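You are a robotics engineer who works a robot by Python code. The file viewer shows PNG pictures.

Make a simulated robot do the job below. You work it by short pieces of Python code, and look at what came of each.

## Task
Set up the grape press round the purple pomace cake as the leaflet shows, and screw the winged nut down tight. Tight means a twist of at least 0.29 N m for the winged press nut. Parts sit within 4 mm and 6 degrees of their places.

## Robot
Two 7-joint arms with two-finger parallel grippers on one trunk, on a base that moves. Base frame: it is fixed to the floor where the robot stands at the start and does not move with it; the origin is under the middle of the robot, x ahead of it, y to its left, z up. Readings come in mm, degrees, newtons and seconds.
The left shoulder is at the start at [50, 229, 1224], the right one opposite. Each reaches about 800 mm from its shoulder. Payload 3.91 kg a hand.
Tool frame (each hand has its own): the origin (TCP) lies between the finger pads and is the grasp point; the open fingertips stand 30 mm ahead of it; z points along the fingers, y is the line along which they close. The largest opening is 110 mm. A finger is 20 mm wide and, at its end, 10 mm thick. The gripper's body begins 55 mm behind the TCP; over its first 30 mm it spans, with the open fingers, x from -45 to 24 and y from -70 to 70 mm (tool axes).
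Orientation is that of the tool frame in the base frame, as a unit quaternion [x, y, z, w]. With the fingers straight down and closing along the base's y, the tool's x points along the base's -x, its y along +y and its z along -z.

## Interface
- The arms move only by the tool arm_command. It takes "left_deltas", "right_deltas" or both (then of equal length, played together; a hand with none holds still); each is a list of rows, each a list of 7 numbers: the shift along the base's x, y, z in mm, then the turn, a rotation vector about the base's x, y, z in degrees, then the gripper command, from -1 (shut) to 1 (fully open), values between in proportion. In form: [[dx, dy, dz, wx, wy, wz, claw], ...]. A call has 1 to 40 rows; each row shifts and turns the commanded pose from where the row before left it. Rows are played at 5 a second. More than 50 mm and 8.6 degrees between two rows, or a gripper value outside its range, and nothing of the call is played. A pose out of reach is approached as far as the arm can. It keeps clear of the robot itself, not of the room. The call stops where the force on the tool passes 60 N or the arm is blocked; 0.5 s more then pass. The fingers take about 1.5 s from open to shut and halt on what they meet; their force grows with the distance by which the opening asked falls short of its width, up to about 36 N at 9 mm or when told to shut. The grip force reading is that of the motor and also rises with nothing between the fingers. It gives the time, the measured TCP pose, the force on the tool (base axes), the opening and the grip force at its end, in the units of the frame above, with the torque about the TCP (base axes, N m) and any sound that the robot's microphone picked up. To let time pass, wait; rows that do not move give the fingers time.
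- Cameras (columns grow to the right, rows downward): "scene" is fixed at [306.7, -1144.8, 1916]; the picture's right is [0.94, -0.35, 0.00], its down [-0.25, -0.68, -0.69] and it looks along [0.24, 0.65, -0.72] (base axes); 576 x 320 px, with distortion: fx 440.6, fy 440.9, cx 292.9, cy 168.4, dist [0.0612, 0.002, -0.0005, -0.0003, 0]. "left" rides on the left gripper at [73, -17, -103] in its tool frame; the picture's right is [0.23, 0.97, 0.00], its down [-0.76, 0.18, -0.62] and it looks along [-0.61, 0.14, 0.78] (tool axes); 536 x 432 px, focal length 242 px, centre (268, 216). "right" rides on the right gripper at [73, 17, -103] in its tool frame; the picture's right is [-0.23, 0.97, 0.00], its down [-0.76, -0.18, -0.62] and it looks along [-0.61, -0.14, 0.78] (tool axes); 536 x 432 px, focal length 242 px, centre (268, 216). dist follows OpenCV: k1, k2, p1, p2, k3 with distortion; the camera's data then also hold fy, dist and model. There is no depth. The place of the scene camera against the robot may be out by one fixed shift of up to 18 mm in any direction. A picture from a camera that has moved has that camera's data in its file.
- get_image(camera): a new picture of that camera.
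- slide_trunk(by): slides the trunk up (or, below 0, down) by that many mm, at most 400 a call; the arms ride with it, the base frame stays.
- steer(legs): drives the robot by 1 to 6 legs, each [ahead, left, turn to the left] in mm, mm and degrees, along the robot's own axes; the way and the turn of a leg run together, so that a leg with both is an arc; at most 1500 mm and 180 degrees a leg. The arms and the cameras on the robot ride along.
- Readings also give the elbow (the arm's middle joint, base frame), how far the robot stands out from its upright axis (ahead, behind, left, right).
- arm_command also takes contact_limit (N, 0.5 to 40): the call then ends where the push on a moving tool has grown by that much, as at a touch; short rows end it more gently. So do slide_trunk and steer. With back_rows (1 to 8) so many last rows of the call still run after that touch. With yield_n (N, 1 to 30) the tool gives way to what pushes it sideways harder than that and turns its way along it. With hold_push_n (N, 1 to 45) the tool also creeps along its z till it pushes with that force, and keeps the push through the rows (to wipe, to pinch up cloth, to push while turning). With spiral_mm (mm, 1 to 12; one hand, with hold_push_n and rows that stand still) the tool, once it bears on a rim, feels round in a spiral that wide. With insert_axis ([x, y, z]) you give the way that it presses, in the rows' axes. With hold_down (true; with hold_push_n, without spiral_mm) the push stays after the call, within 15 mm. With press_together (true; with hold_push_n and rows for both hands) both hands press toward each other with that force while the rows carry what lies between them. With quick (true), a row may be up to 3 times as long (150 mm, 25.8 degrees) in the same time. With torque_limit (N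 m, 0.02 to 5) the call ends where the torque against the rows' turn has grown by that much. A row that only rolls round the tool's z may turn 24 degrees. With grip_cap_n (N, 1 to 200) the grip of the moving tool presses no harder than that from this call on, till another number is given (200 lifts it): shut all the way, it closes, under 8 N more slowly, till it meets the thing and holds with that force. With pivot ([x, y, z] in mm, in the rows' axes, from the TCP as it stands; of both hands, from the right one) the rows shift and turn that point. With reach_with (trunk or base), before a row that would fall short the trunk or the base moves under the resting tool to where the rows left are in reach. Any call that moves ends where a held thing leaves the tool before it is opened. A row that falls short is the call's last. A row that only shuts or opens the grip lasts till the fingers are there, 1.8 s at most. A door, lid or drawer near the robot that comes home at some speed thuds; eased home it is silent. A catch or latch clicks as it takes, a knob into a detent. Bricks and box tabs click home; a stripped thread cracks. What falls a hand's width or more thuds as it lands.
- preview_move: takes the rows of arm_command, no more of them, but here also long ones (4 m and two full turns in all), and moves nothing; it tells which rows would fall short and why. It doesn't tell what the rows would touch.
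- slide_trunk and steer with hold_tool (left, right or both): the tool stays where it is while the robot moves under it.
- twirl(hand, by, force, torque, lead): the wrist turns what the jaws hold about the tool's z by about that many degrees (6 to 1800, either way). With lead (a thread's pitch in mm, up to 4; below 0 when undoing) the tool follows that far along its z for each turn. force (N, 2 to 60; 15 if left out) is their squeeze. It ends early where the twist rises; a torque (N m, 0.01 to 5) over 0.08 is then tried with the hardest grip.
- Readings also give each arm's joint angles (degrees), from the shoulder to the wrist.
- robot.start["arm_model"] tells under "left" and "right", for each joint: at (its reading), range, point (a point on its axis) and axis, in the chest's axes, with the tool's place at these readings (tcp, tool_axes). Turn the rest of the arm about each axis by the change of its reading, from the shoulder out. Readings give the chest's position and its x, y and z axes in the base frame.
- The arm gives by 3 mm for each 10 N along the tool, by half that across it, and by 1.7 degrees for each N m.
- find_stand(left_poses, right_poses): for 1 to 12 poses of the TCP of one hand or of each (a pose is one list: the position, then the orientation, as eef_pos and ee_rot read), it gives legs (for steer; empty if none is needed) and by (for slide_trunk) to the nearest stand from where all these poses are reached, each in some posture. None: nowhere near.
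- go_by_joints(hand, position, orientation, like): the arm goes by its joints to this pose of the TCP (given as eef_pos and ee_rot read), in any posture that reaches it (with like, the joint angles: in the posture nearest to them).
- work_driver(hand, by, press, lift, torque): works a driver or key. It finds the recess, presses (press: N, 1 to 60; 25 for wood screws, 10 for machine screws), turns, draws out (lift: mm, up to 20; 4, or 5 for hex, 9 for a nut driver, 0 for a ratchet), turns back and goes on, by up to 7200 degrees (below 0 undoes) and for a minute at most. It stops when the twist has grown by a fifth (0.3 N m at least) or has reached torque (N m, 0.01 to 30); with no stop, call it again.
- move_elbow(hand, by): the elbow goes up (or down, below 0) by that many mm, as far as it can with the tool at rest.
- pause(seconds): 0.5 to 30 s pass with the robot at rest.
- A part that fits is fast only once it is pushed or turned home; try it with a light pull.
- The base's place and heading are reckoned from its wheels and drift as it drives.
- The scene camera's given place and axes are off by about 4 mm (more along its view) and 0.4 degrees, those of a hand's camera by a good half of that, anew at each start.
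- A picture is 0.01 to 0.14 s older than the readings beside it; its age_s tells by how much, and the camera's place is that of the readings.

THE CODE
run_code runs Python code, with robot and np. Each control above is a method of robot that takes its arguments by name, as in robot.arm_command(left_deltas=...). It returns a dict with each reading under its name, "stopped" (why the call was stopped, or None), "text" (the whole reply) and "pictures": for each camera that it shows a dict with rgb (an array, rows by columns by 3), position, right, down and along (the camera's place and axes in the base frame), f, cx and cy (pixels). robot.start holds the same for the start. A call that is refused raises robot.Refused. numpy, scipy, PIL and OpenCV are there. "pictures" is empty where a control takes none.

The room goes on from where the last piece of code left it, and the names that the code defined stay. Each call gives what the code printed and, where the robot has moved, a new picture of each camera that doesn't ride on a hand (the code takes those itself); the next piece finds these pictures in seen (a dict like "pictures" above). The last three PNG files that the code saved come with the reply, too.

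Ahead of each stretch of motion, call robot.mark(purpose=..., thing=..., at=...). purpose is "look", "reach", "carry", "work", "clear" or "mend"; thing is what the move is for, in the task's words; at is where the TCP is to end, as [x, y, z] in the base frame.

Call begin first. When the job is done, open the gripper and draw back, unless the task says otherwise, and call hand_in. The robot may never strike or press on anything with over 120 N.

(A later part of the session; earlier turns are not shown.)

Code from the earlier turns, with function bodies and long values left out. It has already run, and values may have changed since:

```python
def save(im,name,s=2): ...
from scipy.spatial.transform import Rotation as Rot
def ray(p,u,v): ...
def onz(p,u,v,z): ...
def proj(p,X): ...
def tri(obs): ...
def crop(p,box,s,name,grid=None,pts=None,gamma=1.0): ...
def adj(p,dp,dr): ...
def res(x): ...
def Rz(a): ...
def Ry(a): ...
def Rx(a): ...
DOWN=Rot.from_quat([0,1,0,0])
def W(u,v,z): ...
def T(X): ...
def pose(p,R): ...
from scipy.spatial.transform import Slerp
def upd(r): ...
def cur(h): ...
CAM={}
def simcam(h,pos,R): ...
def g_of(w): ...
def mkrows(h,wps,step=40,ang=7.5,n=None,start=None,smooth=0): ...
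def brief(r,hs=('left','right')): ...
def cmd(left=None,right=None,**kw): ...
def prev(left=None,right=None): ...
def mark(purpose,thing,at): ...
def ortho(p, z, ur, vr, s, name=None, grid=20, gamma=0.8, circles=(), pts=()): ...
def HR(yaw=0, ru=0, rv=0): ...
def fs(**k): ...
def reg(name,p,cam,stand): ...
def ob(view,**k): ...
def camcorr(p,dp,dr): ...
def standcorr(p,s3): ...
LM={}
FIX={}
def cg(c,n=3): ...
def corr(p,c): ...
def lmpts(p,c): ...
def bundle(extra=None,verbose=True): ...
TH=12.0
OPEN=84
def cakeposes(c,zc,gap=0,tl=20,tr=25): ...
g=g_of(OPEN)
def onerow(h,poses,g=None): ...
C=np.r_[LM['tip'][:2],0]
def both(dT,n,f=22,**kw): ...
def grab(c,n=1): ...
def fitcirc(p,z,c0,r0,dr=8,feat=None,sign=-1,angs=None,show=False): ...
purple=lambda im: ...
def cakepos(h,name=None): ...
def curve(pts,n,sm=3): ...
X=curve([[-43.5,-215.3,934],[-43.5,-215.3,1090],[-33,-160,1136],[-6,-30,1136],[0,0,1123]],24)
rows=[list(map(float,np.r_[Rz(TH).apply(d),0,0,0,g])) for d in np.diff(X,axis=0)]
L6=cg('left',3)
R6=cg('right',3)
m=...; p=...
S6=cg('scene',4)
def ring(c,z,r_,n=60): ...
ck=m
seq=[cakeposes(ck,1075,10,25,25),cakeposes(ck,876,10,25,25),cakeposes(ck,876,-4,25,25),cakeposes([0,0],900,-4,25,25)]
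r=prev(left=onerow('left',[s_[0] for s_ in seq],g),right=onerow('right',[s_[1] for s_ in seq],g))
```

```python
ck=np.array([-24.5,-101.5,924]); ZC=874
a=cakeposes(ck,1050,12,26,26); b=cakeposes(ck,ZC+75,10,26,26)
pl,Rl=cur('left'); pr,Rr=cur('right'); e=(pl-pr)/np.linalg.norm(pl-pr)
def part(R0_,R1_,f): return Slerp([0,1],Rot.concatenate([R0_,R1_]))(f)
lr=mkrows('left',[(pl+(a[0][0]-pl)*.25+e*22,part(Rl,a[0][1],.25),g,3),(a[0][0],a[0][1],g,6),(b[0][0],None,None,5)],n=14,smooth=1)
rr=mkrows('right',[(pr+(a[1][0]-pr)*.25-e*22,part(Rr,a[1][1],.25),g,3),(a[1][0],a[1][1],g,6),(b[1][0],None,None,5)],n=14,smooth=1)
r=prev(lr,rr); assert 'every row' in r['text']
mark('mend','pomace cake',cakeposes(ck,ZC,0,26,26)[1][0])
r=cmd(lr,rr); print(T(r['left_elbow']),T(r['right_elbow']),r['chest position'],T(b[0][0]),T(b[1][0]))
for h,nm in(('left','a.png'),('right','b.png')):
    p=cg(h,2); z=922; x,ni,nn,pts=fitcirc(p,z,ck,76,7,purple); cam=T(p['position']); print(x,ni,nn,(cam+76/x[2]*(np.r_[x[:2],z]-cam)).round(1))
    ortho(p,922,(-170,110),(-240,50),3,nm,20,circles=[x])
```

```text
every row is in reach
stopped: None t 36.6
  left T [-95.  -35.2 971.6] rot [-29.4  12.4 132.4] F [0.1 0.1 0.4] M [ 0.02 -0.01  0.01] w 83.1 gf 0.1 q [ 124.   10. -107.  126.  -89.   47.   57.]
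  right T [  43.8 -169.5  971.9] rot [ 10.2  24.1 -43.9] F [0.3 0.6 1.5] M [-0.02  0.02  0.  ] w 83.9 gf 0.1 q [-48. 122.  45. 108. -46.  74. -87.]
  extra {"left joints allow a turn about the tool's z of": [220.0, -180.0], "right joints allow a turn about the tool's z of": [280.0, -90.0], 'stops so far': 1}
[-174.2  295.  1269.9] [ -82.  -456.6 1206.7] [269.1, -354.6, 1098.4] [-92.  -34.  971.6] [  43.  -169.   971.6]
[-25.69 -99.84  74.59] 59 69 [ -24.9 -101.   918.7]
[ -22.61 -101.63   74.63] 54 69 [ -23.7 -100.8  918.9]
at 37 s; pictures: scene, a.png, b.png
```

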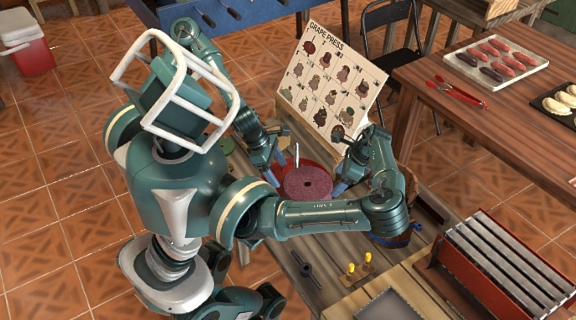

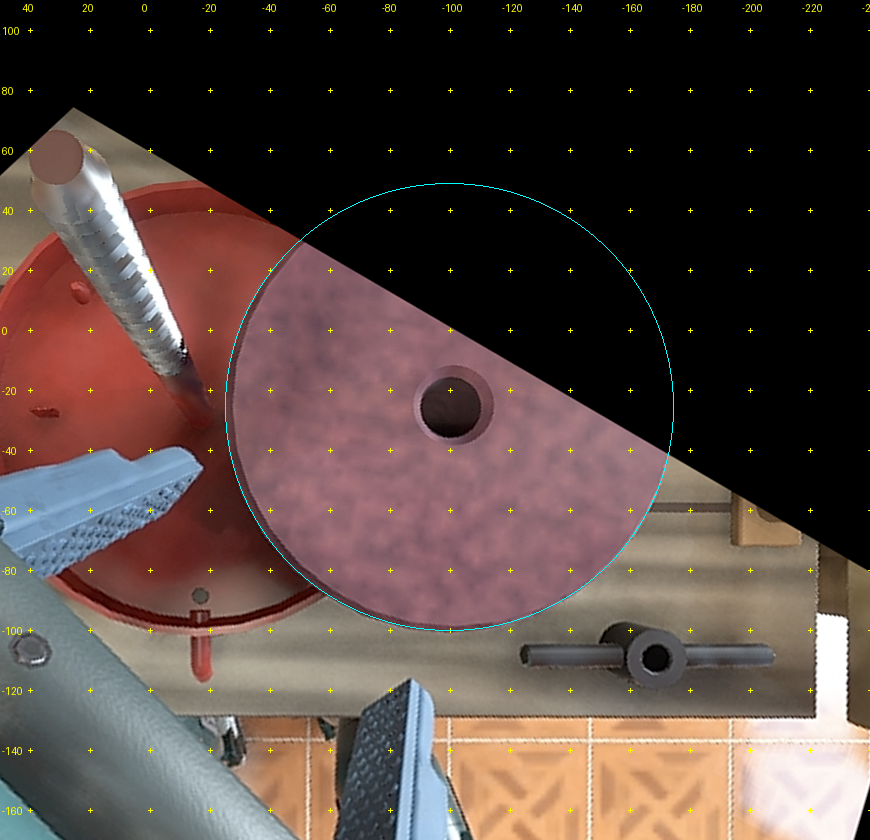

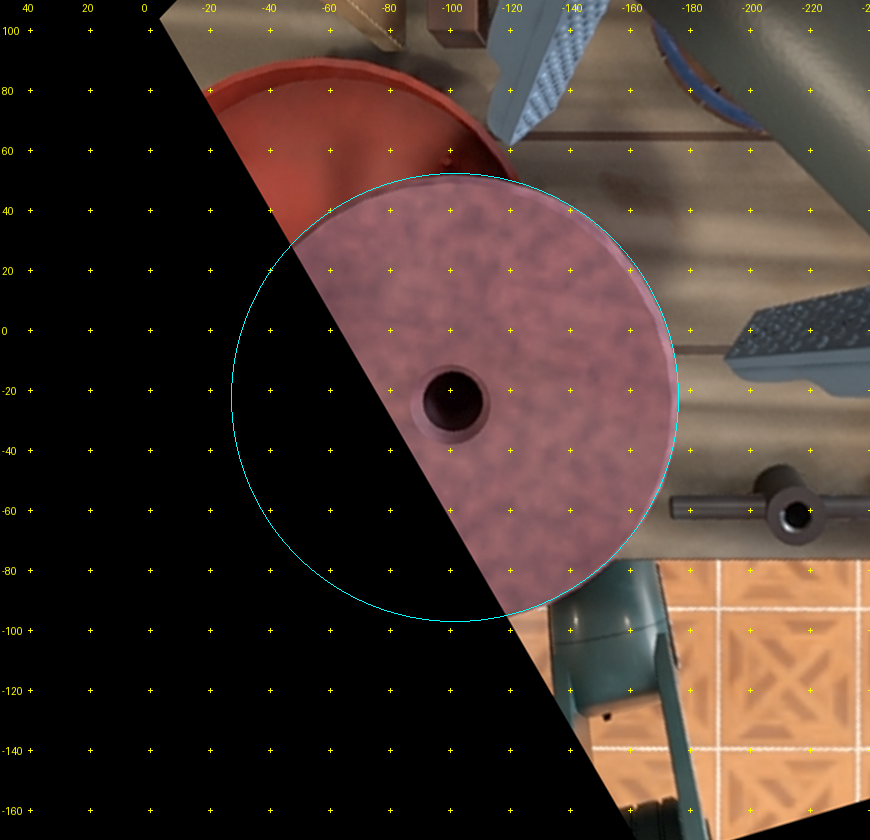

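```python
ck=np.array([-24.3,-100.9,922]); ZC=870
r=upd(robot.slide_trunk(by=-40)); brief(r)
b=cakeposes(ck,ZC+3,7,26,26); c=cakeposes(ck,ZC,2,26,26)
lr=mkrows('left',[(b[0][0],b[0][1],g,3),(c[0][0],None,None,2)],n=5)
rr=mkrows('right',[(b[1][0],b[1][1],g,3),(c[1][0],None,None,2)],n=5)
r=cmd(lr,rr); print(T(c[0][0]),T(c[1][0]))
assert r['stopped'] is None and max(np.linalg.norm(r['left_contact_force']),np.linalg.norm(r['right_contact_force']))<5
g2=g_of(OPEN-3.2)
z=[[0,0,0,0,0,0,g]]*4+[[0,0,0,0,0,0,g2]]*3
r=cmd(z,z,press_together=True,hold_push_n=44,pivot=((cur('left')[0]-cur('right')[0])/2).tolist()); print(r['trunk travel left (down, up)'])
g=g2
RIM=27
def cakepos(h,name=None):
    p=cg(h,2); m=T((cur('left')[0]+cur('right')[0])/2); z=m[2]+RIM
    x,ni,nn,pts=fitcirc(p,z,m,76,9,purple)
    cam=T(p['position']); k=76/x[2]; X=cam+k*(np.r_[x[:2],z]-cam)
    if name: ortho(p,z,(int(m[0])-110,int(m[0])+110),(int(m[1])-110,int(m[1])+110),4,name,20,circles=[x],pts=pts)
    print(h,'cake rim',X.round(1),'rel mid',(X-m).round(1),ni,nn); return X
cakepos('left','a.png');cakepos('right','b.png')
```

```text
stopped: None t 37.7
  left T [-94.6 -34.1 930.6] rot [-29.7  12.3 132.4] F [ 0.6 -0.7  0.2] M [-0.03 -0.    0.01] w 83.1 gf 0.1 q [ 125.   10. -108.  126.  -89.   46.   57.]
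  right T [  42.9 -169.3  932.2] rot [ 10.2  24.1 -44. ] F [ 0.   0.7 -0.5] M [-0.01  0.    0.  ] w 83.9 gf 0.1 q [-48. 122.  45. 108. -46.  74. -87.]
  extra {'stops so far': 1}
stopped: None t 39.3
  left T [-84.5 -37.6 894.7] rot [-29.8  13.3 131.8] F [-0.1  1.3  0.6] M [0.01 0.02 0.03] w 83.1 gf 0.5 q [ 120.    7. -112.  125.  -98.   44.   62.]
  right T [  37.1 -163.8  893.5] rot [ 10.1  24.7 -44. ] F [-0.8 -0.5  1. ] M [ 0.04 -0.05  0.01] w 83.9 gf 0.0 q [-52. 123.  43. 109. -48.  67. -88.]
  extra {"left joints allow a turn about the tool's z of": [230.0, -110.0], "right joints allow a turn about the tool's z of": [280.0, -90.0], 'stops so far': 1}
[-86.2 -39.  892.6] [  37.6 -162.8  892.6]
stopped: None t 41.3
  left T [-85.  -39.7 891.4] rot [-26.9  10.1 132.5] F [-27.9  34.5   4.6] M [1.   0.39 0.1 ] w 83.9 gf 10.9 q [ 121.    5. -111.  122.  -94.   46.   59.]
  right T [  36.  -160.5  894.2] rot [  9.1  22.  -44.5] F [ 26.6 -33.3   3.6] M [-0.88 -0.46  0.28] w 83.8 gf 10.6 q [-51. 124.  42. 111. -50.  66. -85.]
  extra {'left_mean force': [-27.69, 22.76, 4.41], 'right_mean force': [25.83, -20.45, 1.9], "left joints allow a turn about the tool's z of": [230.0, -120.0], "right joints allow a turn about the tool's z of": [280.0, -90.0], 'stops so far': 1}
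[-279.0, 224.0]
left cake rim [ -24.5 -100.1  921.3] rel mid [ 0.   0.  28.5] 28 53
right cake rim [ -22.8 -101.3  920.1] rel mid [ 1.7 -1.2 27.3] 39 51
at 41 s; pictures: scene, a.png, b.png
```

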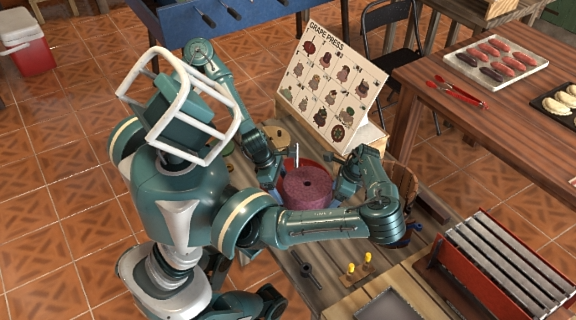

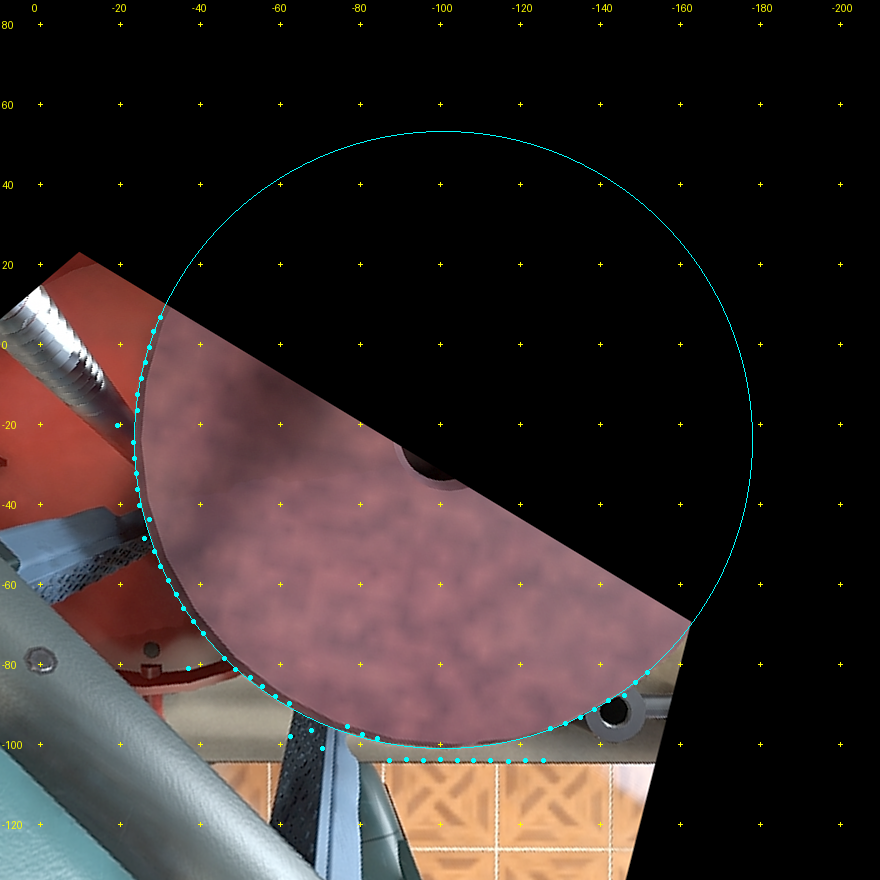

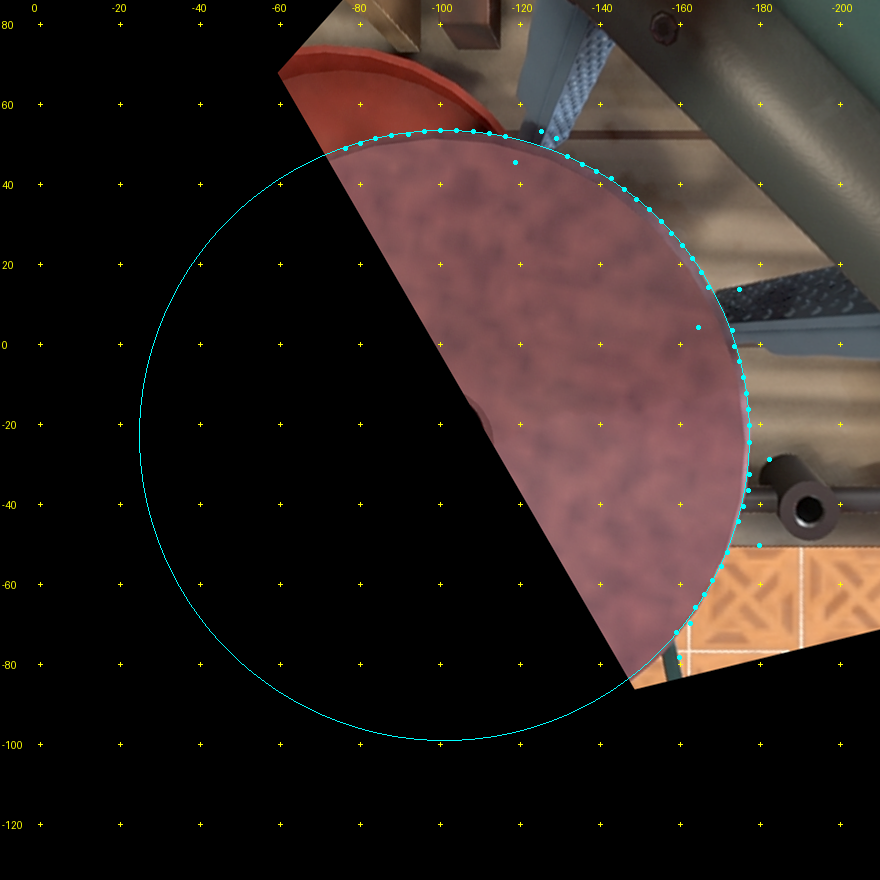

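```python
mark('carry','pomace cake',cakeposes([0,0],856,0,26,26)[1][0])
r=upd(robot.slide_trunk(by=35)); brief(r)
X1=cakepos('left');X2=cakepos('right'); m=T((cur('left')[0]+cur('right')[0])/2)
if r['stopped'] is None and (X1[2]+X2[2])/2-m[2]>23:
    r=upd(robot.slide_trunk(by=178)); brief(r)
    X1=cakepos('left','a.png');X2=cakepos('right','b.png')
S6=cg('scene',3); X=(X1+X2)/2
crop(S6,(240,70,380,210),7,'c.png',10,pts=proj(S6,np.r_[ring(X,X[2],76),ring(X,X[2]-104,76)]))
```

```text
stopped: None t 42.4
  left T [-83.8 -40.  919.3] rot [-25.   10.9 133.7] F [-26.4  31.8 -11.9] M [0.71 1.03 0.29] w 83.9 gf 10.6 q [ 119.    5. -112.  121.  -93.   46.   58.]
  right T [  35.3 -159.3  925.2] rot [  9.5  21.5 -44.2] F [ 26.5 -31.5  -6.9] M [-0.71 -0.91  0.36] w 83.7 gf 9.5 q [-51. 124.  42. 112. -51.  65. -85.]
  extra {'stops so far': 1}
left cake rim [ -23.1 -100.6  945.7] rel mid [ 1.1 -0.9 23.5] 27 52
right cake rim [-22.5 -99.6 946.9] rel mid [ 1.7  0.1 24.7] 39 51
stopped: None t 45.1
  left T [ -84.3  -41.4 1096.6] rot [-25.   10.9 133.7] F [-26.   30.1 -10.8] M [0.76 1.   0.34] w 83.9 gf 10.2 q [ 119.    5. -112.  121.  -93.   46.   58.]
  right T [  36.2 -159.9 1104.3] rot [  9.4  21.5 -44.2] F [ 25.2 -31.4  -6.8] M [-0.68 -0.89  0.3 ] w 83.7 gf 9.3 q [-51. 124.  42. 112. -51.  65. -85.]
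  extra {'stops so far': 1}
left cake rim [ -23.9 -101.  1124.9] rel mid [ 0.2 -0.3 24.5] 33 50
right cake rim [ -23.8 -100.6 1124.7] rel mid [ 0.3  0.1 24.3] 40 52
at 45 s; pictures: scene, a.png, b.png, c.png
```

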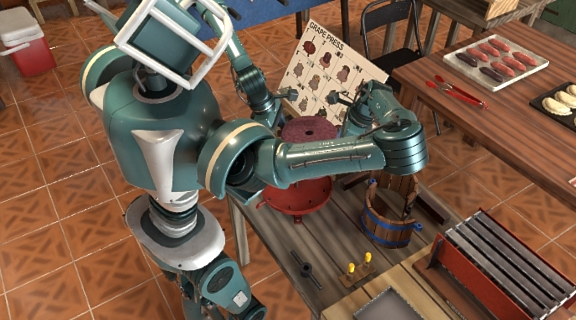

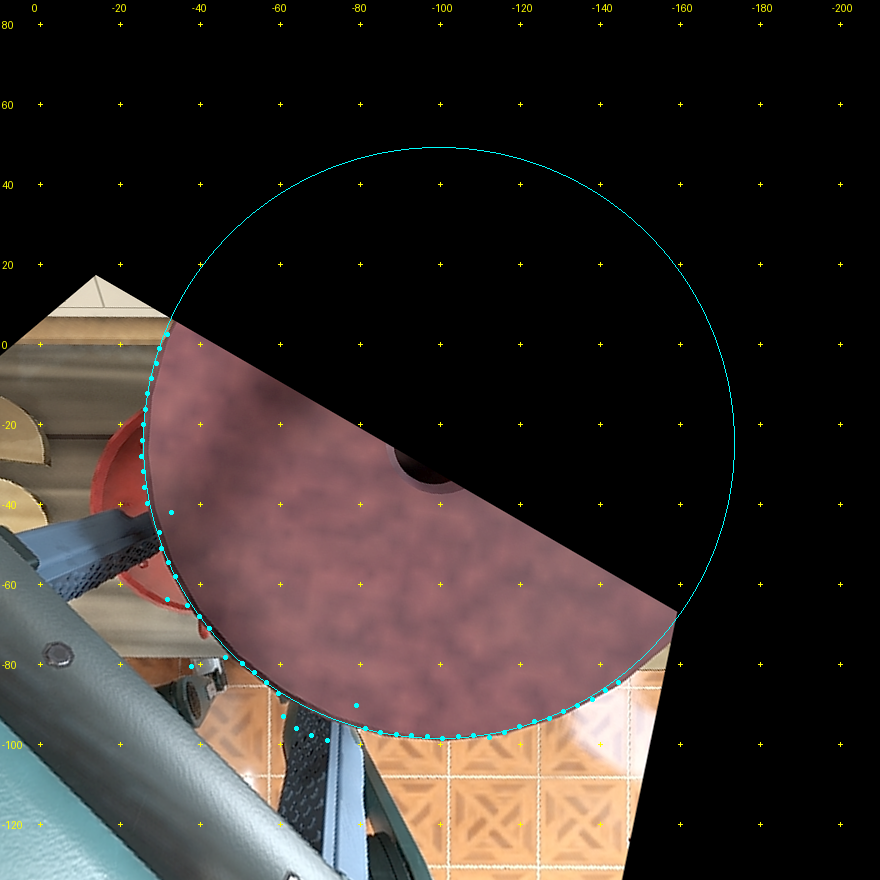

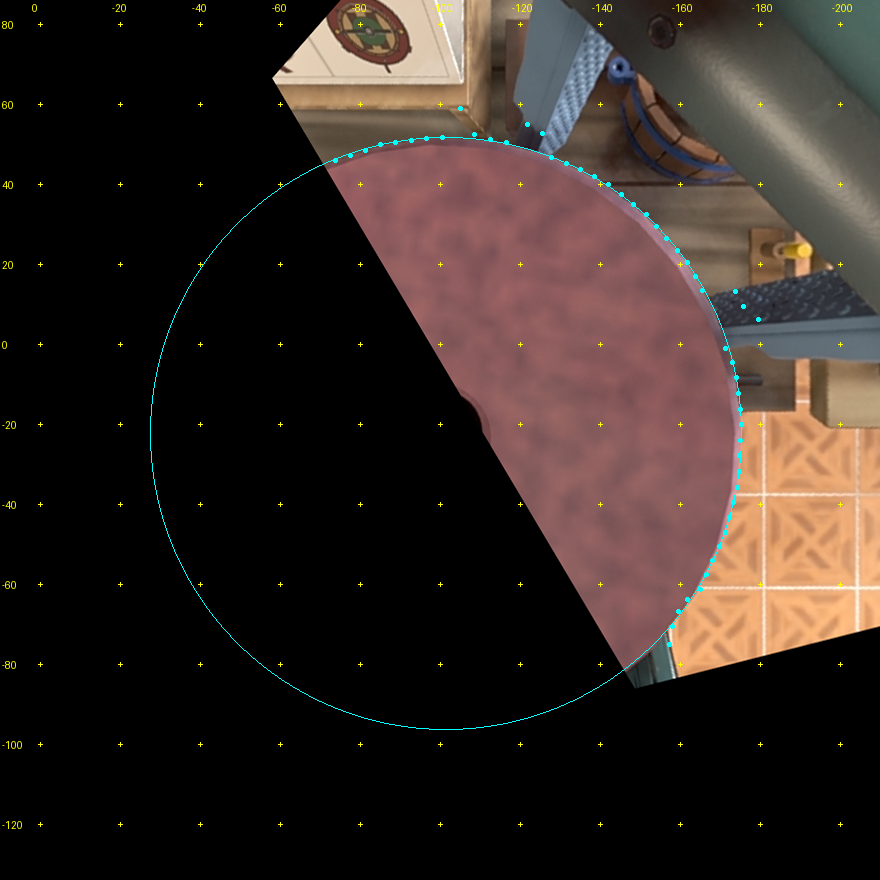

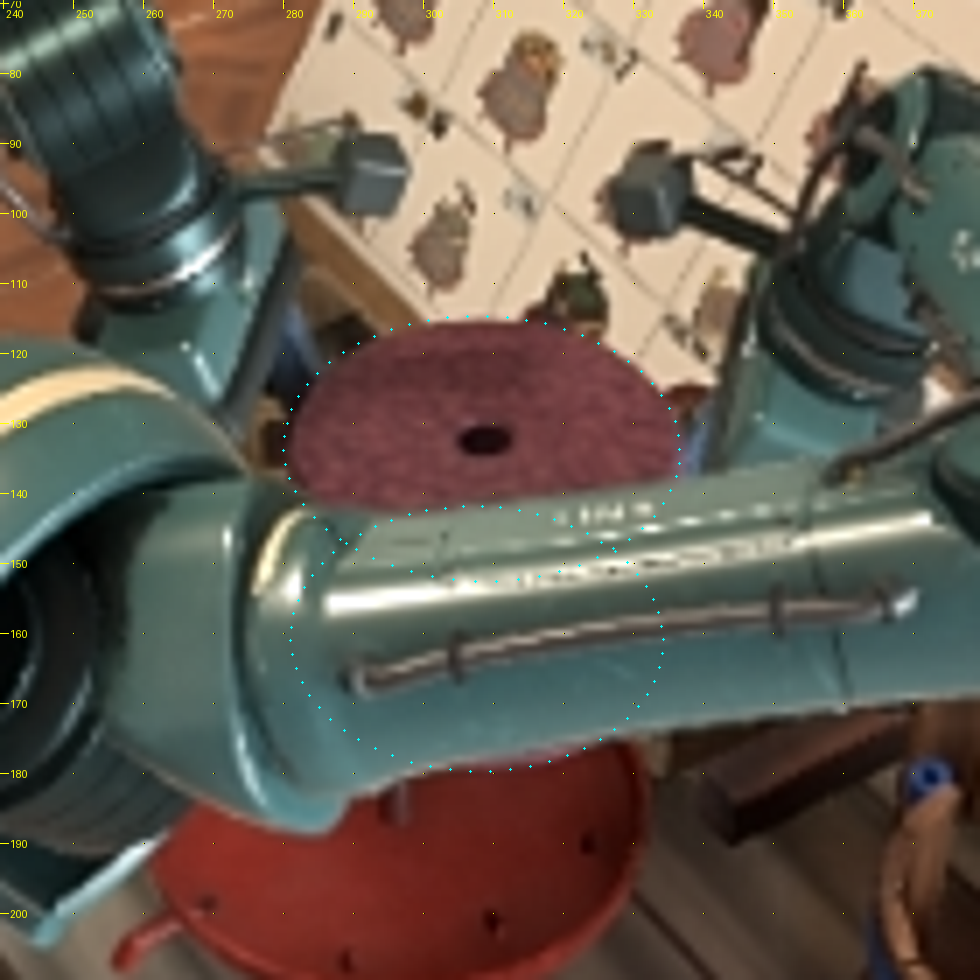

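```python
def contacts(ps=None):
    out=[]
    for i,h in enumerate(('left','right')):
        if ps is None: p,R=cur(h); p=Rz(-TH).apply(p-C); R=Rz(-TH)*R
        else: p=np.array(ps[i][0]); R=Rot.from_rotvec(ps[i][1],degrees=True)*DOWN
        out+= [p+R.apply([10,s_*42,30]) for s_ in(-1,1)]
    return np.array(out)
K0=contacts([([-85,-39.7,891.4],[-26.9,10.1,132.5]),([36,-160.5,894.2],[9.1,22,-44.5])])
def caketilt():
    K=contacts(); R,_=Rot.align_vectors(K-K.mean(0),K0-K0.mean(0)); up=R.apply([0,0,1])
    print('contacts mean',K.mean(0).round(1),'dz',(K-K0)[:,2].round(1),'up',up.round(3)); return up
caketilt()
N=16; X=curve([[0,0,0],[23.8,100.8,0]],N,1); fr=np.diff(X[:,1])/100.8
lr=[list(map(float,np.r_[Rz(TH).apply(d)+[0,0,f*2],0,0,0,g])) for d,f in zip(np.diff(X,axis=0),fr)]
rr=[list(map(float,np.r_[Rz(TH).apply(d)-[0,0,f*2],0,0,0,g])) for d,f in zip(np.diff(X,axis=0),fr)]
r=prev(lr,rr); assert 'every row' in r['text']
r=cmd(lr,rr,press_together=True,hold_push_n=44,pivot=((cur('left')[0]-cur('right')[0])/2).tolist())
up=caketilt();X1=cakepos('left','a.png');X2=cakepos('right','b.png'); print('bottom',((X1+X2)/2-105*up).round(1))
S6=cg('scene',3); X=(X1+X2)/2
crop(S6,(240,70,380,210),7,'c.png',10,pts=proj(S6,np.r_[ring(X,X[2],76),ring(X,X[2]-104,76)]))
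```

```text
contacts mean [ -24.2 -100.4 1076.4] dz [203.8 205.7 209.6 210.3] up [-0.024  0.034  0.999]
every row is in reach
stopped: None t 48.7
  left T [ -58.1   59.4 1097.8] rot [-25.   10.9 133.5] F [-29.4  33.  -10. ] M [0.83 0.96 0.14] w 84.0 gf 10.7 q [ 119.   24. -118.  125.  -90.   46.   40.]
  right T [  60.9  -60.8 1100.1] rot [  9.2  21.2 -44.5] F [ 29.2 -32.2  -8.1] M [-0.8  -0.92  0.29] w 83.8 gf 9.7 q [-59. 143.  48. 100. -44.  60. -81.]
  extra {"left joints allow a turn about the tool's z of": [210.0, -130.0], "right joints allow a turn about the tool's z of": [250.0, -90.0], 'stops so far': 1}
contacts mean [ 1.3000e+00 -5.0000e-01  1.0749e+03] dz [205.  206.9 205.3 206. ] up [0.007 0.003 1.   ]
left cake rim [   2.8   -1.3 1125.4] rel mid [ 1.4 -0.6 26.5] 36 53
right cake rim [3.4000e+00 1.0000e-01 1.1243e+03] rel mid [ 2.   0.8 25.4] 31 51
bottom [ 2.4000e+00 -9.0000e-01  1.0199e+03]
at 49 s; pictures: scene, a.png, b.png, c.png
```

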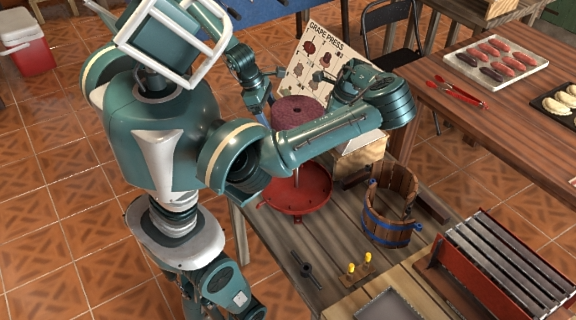

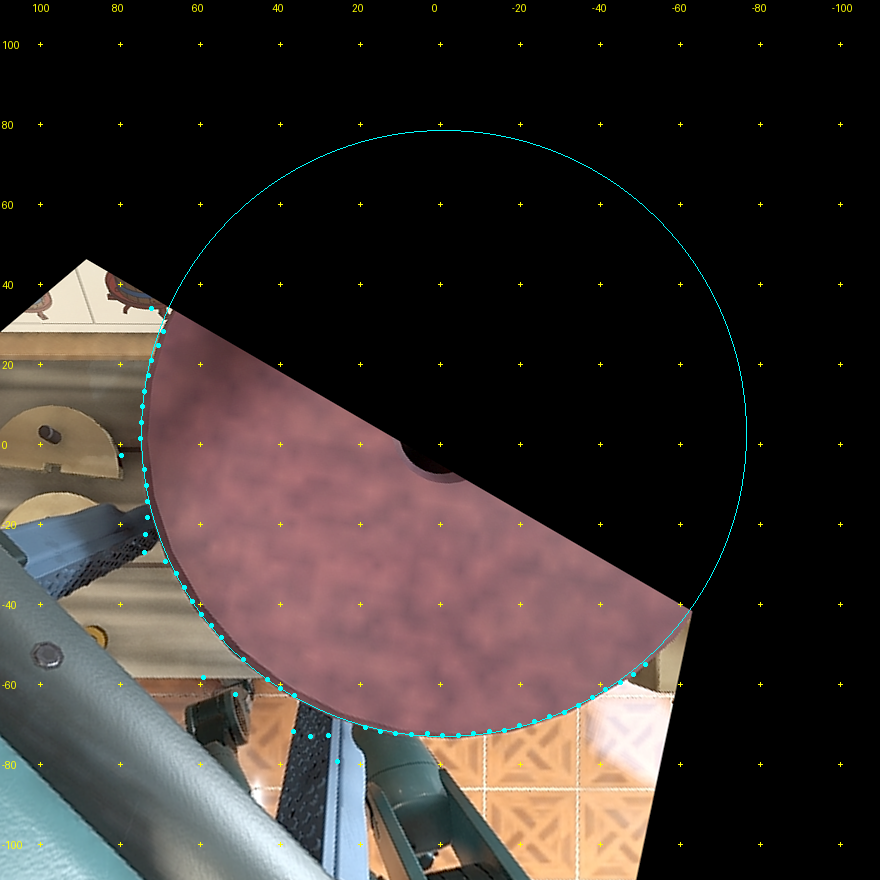

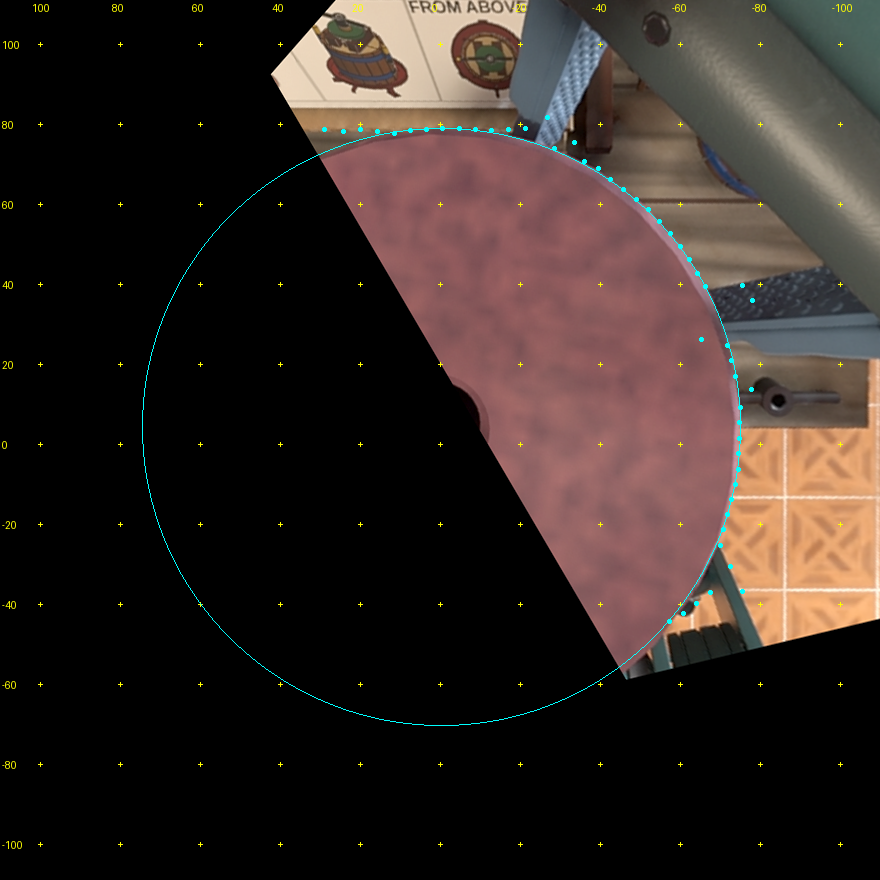

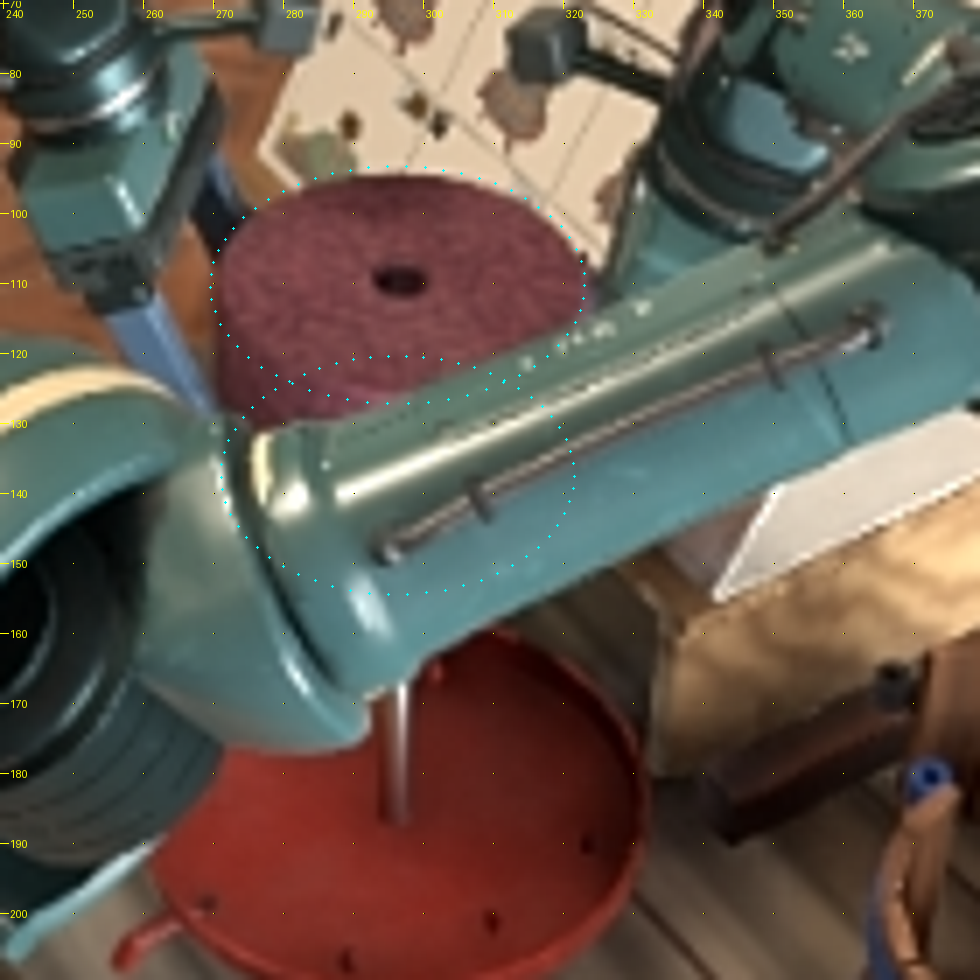

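```python
r=both([-2.1,0.7,-9],3,f=44)
up=caketilt();X1=cakepos('left');X2=cakepos('right'); bt=(X1+X2)/2-105*up; print('bottom',bt.round(1))
assert np.linalg.norm(bt[:2])<2.5
r=upd(robot.slide_trunk(by=-50,contact_limit=8)); brief(r)
up=caketilt();X1=cakepos('left');X2=cakepos('right')
```

```text
stopped: None t 49.8
  left T [ -60.1   59.8 1090.1] rot [-24.8  11.  133.6] F [-29.8  32.5 -10.6] M [0.82 0.95 0.08] w 84.0 gf 10.4 q [ 118.   24. -119.  126.  -92.   45.   41.]
  right T [  58.9  -60.9 1092.5] rot [  9.1  21.4 -44.6] F [ 28.1 -32.2  -8.3] M [-0.8  -0.92  0.33] w 83.8 gf 9.9 q [-60. 143.  48. 101. -44.  58. -81.]
  extra {"left joints allow a turn about the tool's z of": [210.0, -130.0], "right joints allow a turn about the tool's z of": [250.0, -90.0], 'stops so far': 1}
mid [-6.0000e-01 -5.0000e-01  1.0913e+03] elb [-191.4  367.5 1400.3] [ -21.  -353.9 1391.6]
contacts mean [-8.0000e-01 -3.0000e-01  1.0672e+03] dz [197.2 199.3 197.9 198.3] up [0.008 0.006 1.   ]
left cake rim [ 8.0000e-01 -1.1000e+00  1.1157e+03] rel mid [ 1.4 -0.6 24.4] 36 52
right cake rim [-4.0000e-01 -5.0000e-01  1.1156e+03] rel mid [ 0.2  0.  24.3] 29 51
bottom [-6.0000e-01 -1.5000e+00  1.0107e+03]
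stopped: None t 53.6
  left T [ -60.1   60.3 1039.9] rot [-25.   11.2 133.6] F [-28.   32.8  -9.6] M [0.79 0.95 0.21] w 84.0 gf 11.0 q [ 118.   24. -119.  126.  -92.   45.   41.]
  right T [  59.2  -59.9 1042. ] rot [  9.4  21.4 -44.5] F [ 30.2 -32.4  -7.6] M [-0.66 -1.03  0.38] w 83.8 gf 10.4 q [-60. 143.  48. 101. -44.  58. -81.]
  extra {'stops so far': 1}
contacts mean [-6.0000e-01  4.0000e-01  1.0169e+03] dz [147.  149.2 147.3 148. ] up [0.009 0.004 1.   ]
left cake rim [ 1.2000e+00 -4.0000e-01  1.0665e+03] rel mid [ 1.7 -0.6 25.6] 38 52
right cake rim [ 1.0000e+00 -8.0000e-01  1.0655e+03] rel mid [ 1.5 -1.  24.6] 32 51
at 54 s; pictures: scene
```

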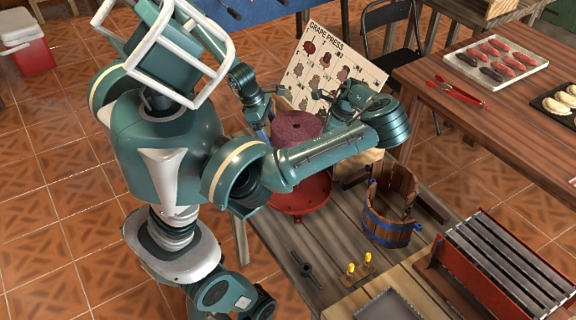

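```python
r=upd(robot.slide_trunk(by=-150)); brief(r)
X1=cakepos('left');X2=cakepos('right')
fz=r['left_contact_force'][2]+r['right_contact_force'][2]
assert r['stopped'] is None and fz<-10
r=upd(robot.slide_trunk(by=-19,contact_limit=8)); brief(r)
up=caketilt();X1=cakepos('left','a.png');X2=cakepos('right','b.png'); print(r['chest position'])
```

```text
stopped: None t 56.0
  left T [-60.2  59.7 889.8] rot [-25.1  11.1 133.8] F [-27.9  32.8 -10.1] M [0.73 1.02 0.24] w 84.0 gf 11.4 q [ 118.   24. -118.  126.  -92.   45.   41.]
  right T [ 58.3 -59.6 892.6] rot [  9.4  21.3 -44.4] F [ 28.1 -32.3  -8.3] M [-0.7  -0.99  0.35] w 83.8 gf 10.5 q [-60. 143.  48. 101. -44.  58. -81.]
  extra {'stops so far': 1}
left cake rim [-6.000e-01  1.000e-01  9.169e+02] rel mid [ 0.3  0.1 25.7] 32 51
right cake rim [-0.00e+00 -8.00e-01  9.16e+02] rel mid [ 0.9 -0.8 24.8] 38 51
stopped: the force on the tool changed by as much as was asked; the commanded pose is now the measured one t 57.8
  left T [-62.9  60.9 877.9] rot [-25.3  10.2 133.9] F [-1.5  3.1  1.3] M [ 0.08 -0.04  0.14] w 80.9 gf 0.7 q [ 118.   24. -118.  126.  -92.   46.   42.]
  right T [ 58.5 -61.  882.4] rot [  9.2  21.1 -44. ] F [ 2.2 -4.7  2.6] M [-0.18  0.03  0.28] w 81.0 gf 0.3 q [-59. 143.  48. 101. -44.  59. -81.]
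  extra {'stops so far': 1}
contacts mean [-2.200e+00  2.000e-01  8.561e+02] dz [-14.5 -13.4 -12.5 -11.7] up [-0.009  0.011  1.   ]
left cake rim [-2.00e+00 -6.00e-01  9.04e+02] rel mid [ 0.2 -0.5 23.9] 38 51
right cake rim [-7.000e-01 -1.400e+00  9.018e+02] rel mid [ 1.5 -1.3 21.7] 41 49
[270.8, -355.2, 1058.6]
at 58 s; pictures: scene, a.png, b.png
```

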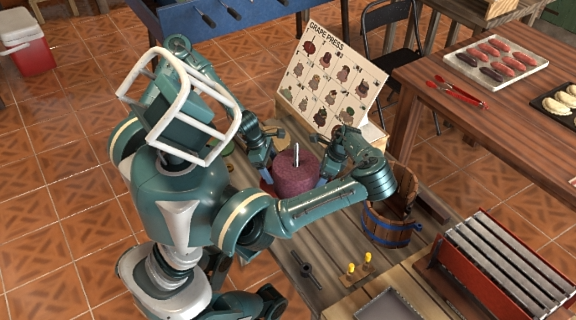

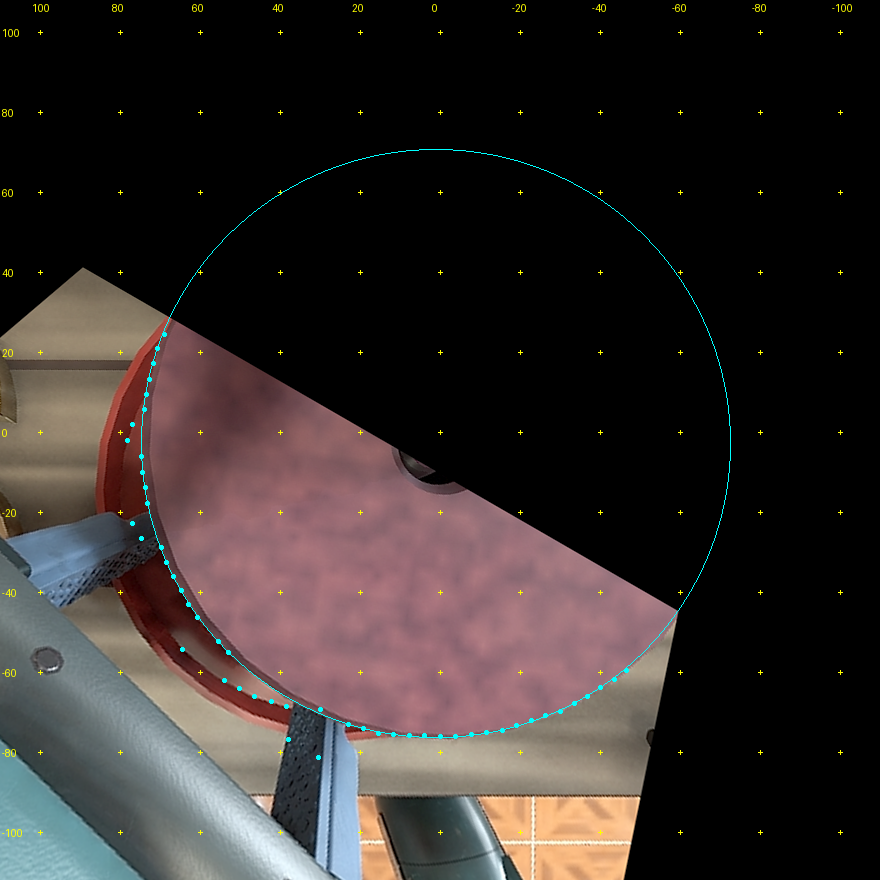

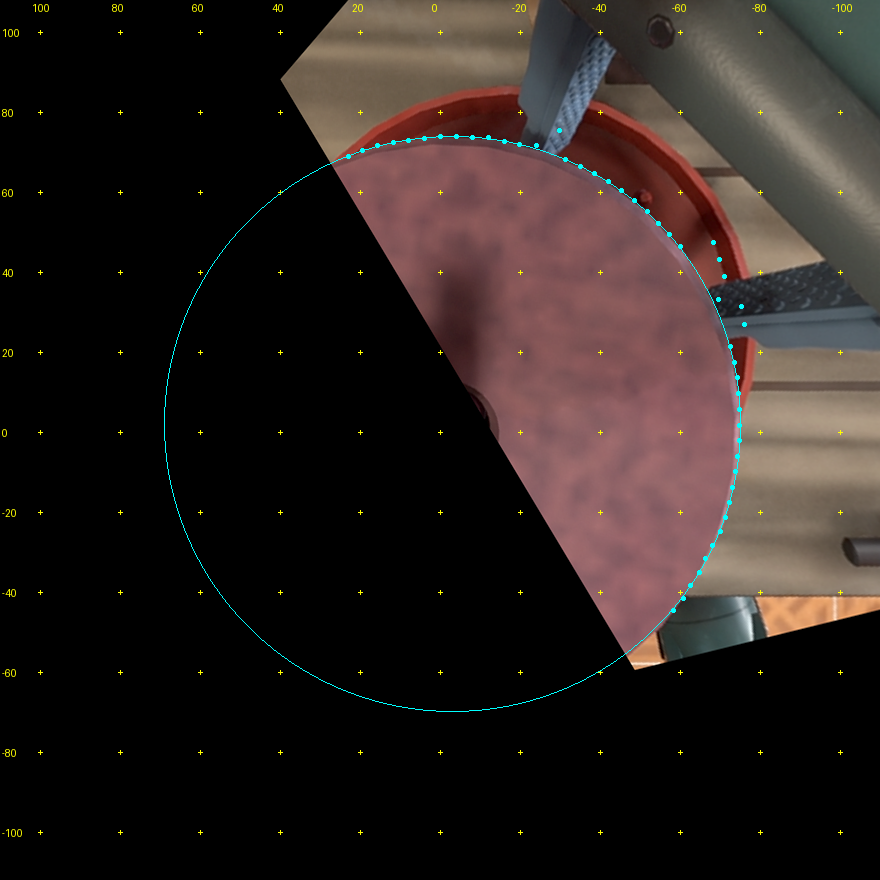

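```python
c0=corr(dict(CAM['left'],f=241.5,cx=268.,cy=216.),'left')
for uv in [(76,219),(19,276),(437,276),(483,337),(31,231),(56,209)]:
    o,d=ray(c0,*uv); print(uv,[ (o+d*(x-o[0])/d[0]).round(1).tolist() for x in (12,18,24)])
crop(FIX['R5'],(380,0,536,250),5,'a.png',10)
crop(FIX['R3'],(180,190,340,265),9,'b.png',10)
crop(FIX['L2'],(0,0,180,150),8,'c.png',10,gamma=.7)
```

```text
(76, 219) [[12.0, -62.7, -44.5], [18.0, -58.0, -50.3], [24.0, -53.2, -56.1]]
(19, 276) [[12.0, -63.0, -66.5], [18.0, -58.2, -70.1], [24.0, -53.4, -73.7]]
(437, 276) [[12.0, 67.8, -43.7], [18.0, 59.6, -49.6], [24.0, 51.5, -55.5]]
(483, 337) [[12.0, 70.0, -67.1], [18.0, 61.7, -70.7], [24.0, 53.3, -74.2]]
(31, 231) [[12.0, -70.3, -52.1], [18.0, -64.8, -57.1], [24.0, -59.3, -62.1]]
(56, 209) [[12.0, -70.3, -41.6], [18.0, -64.8, -47.7], [24.0, -59.3, -53.8]]
at 58 s; pictures: a.png, b.png, c.png
```

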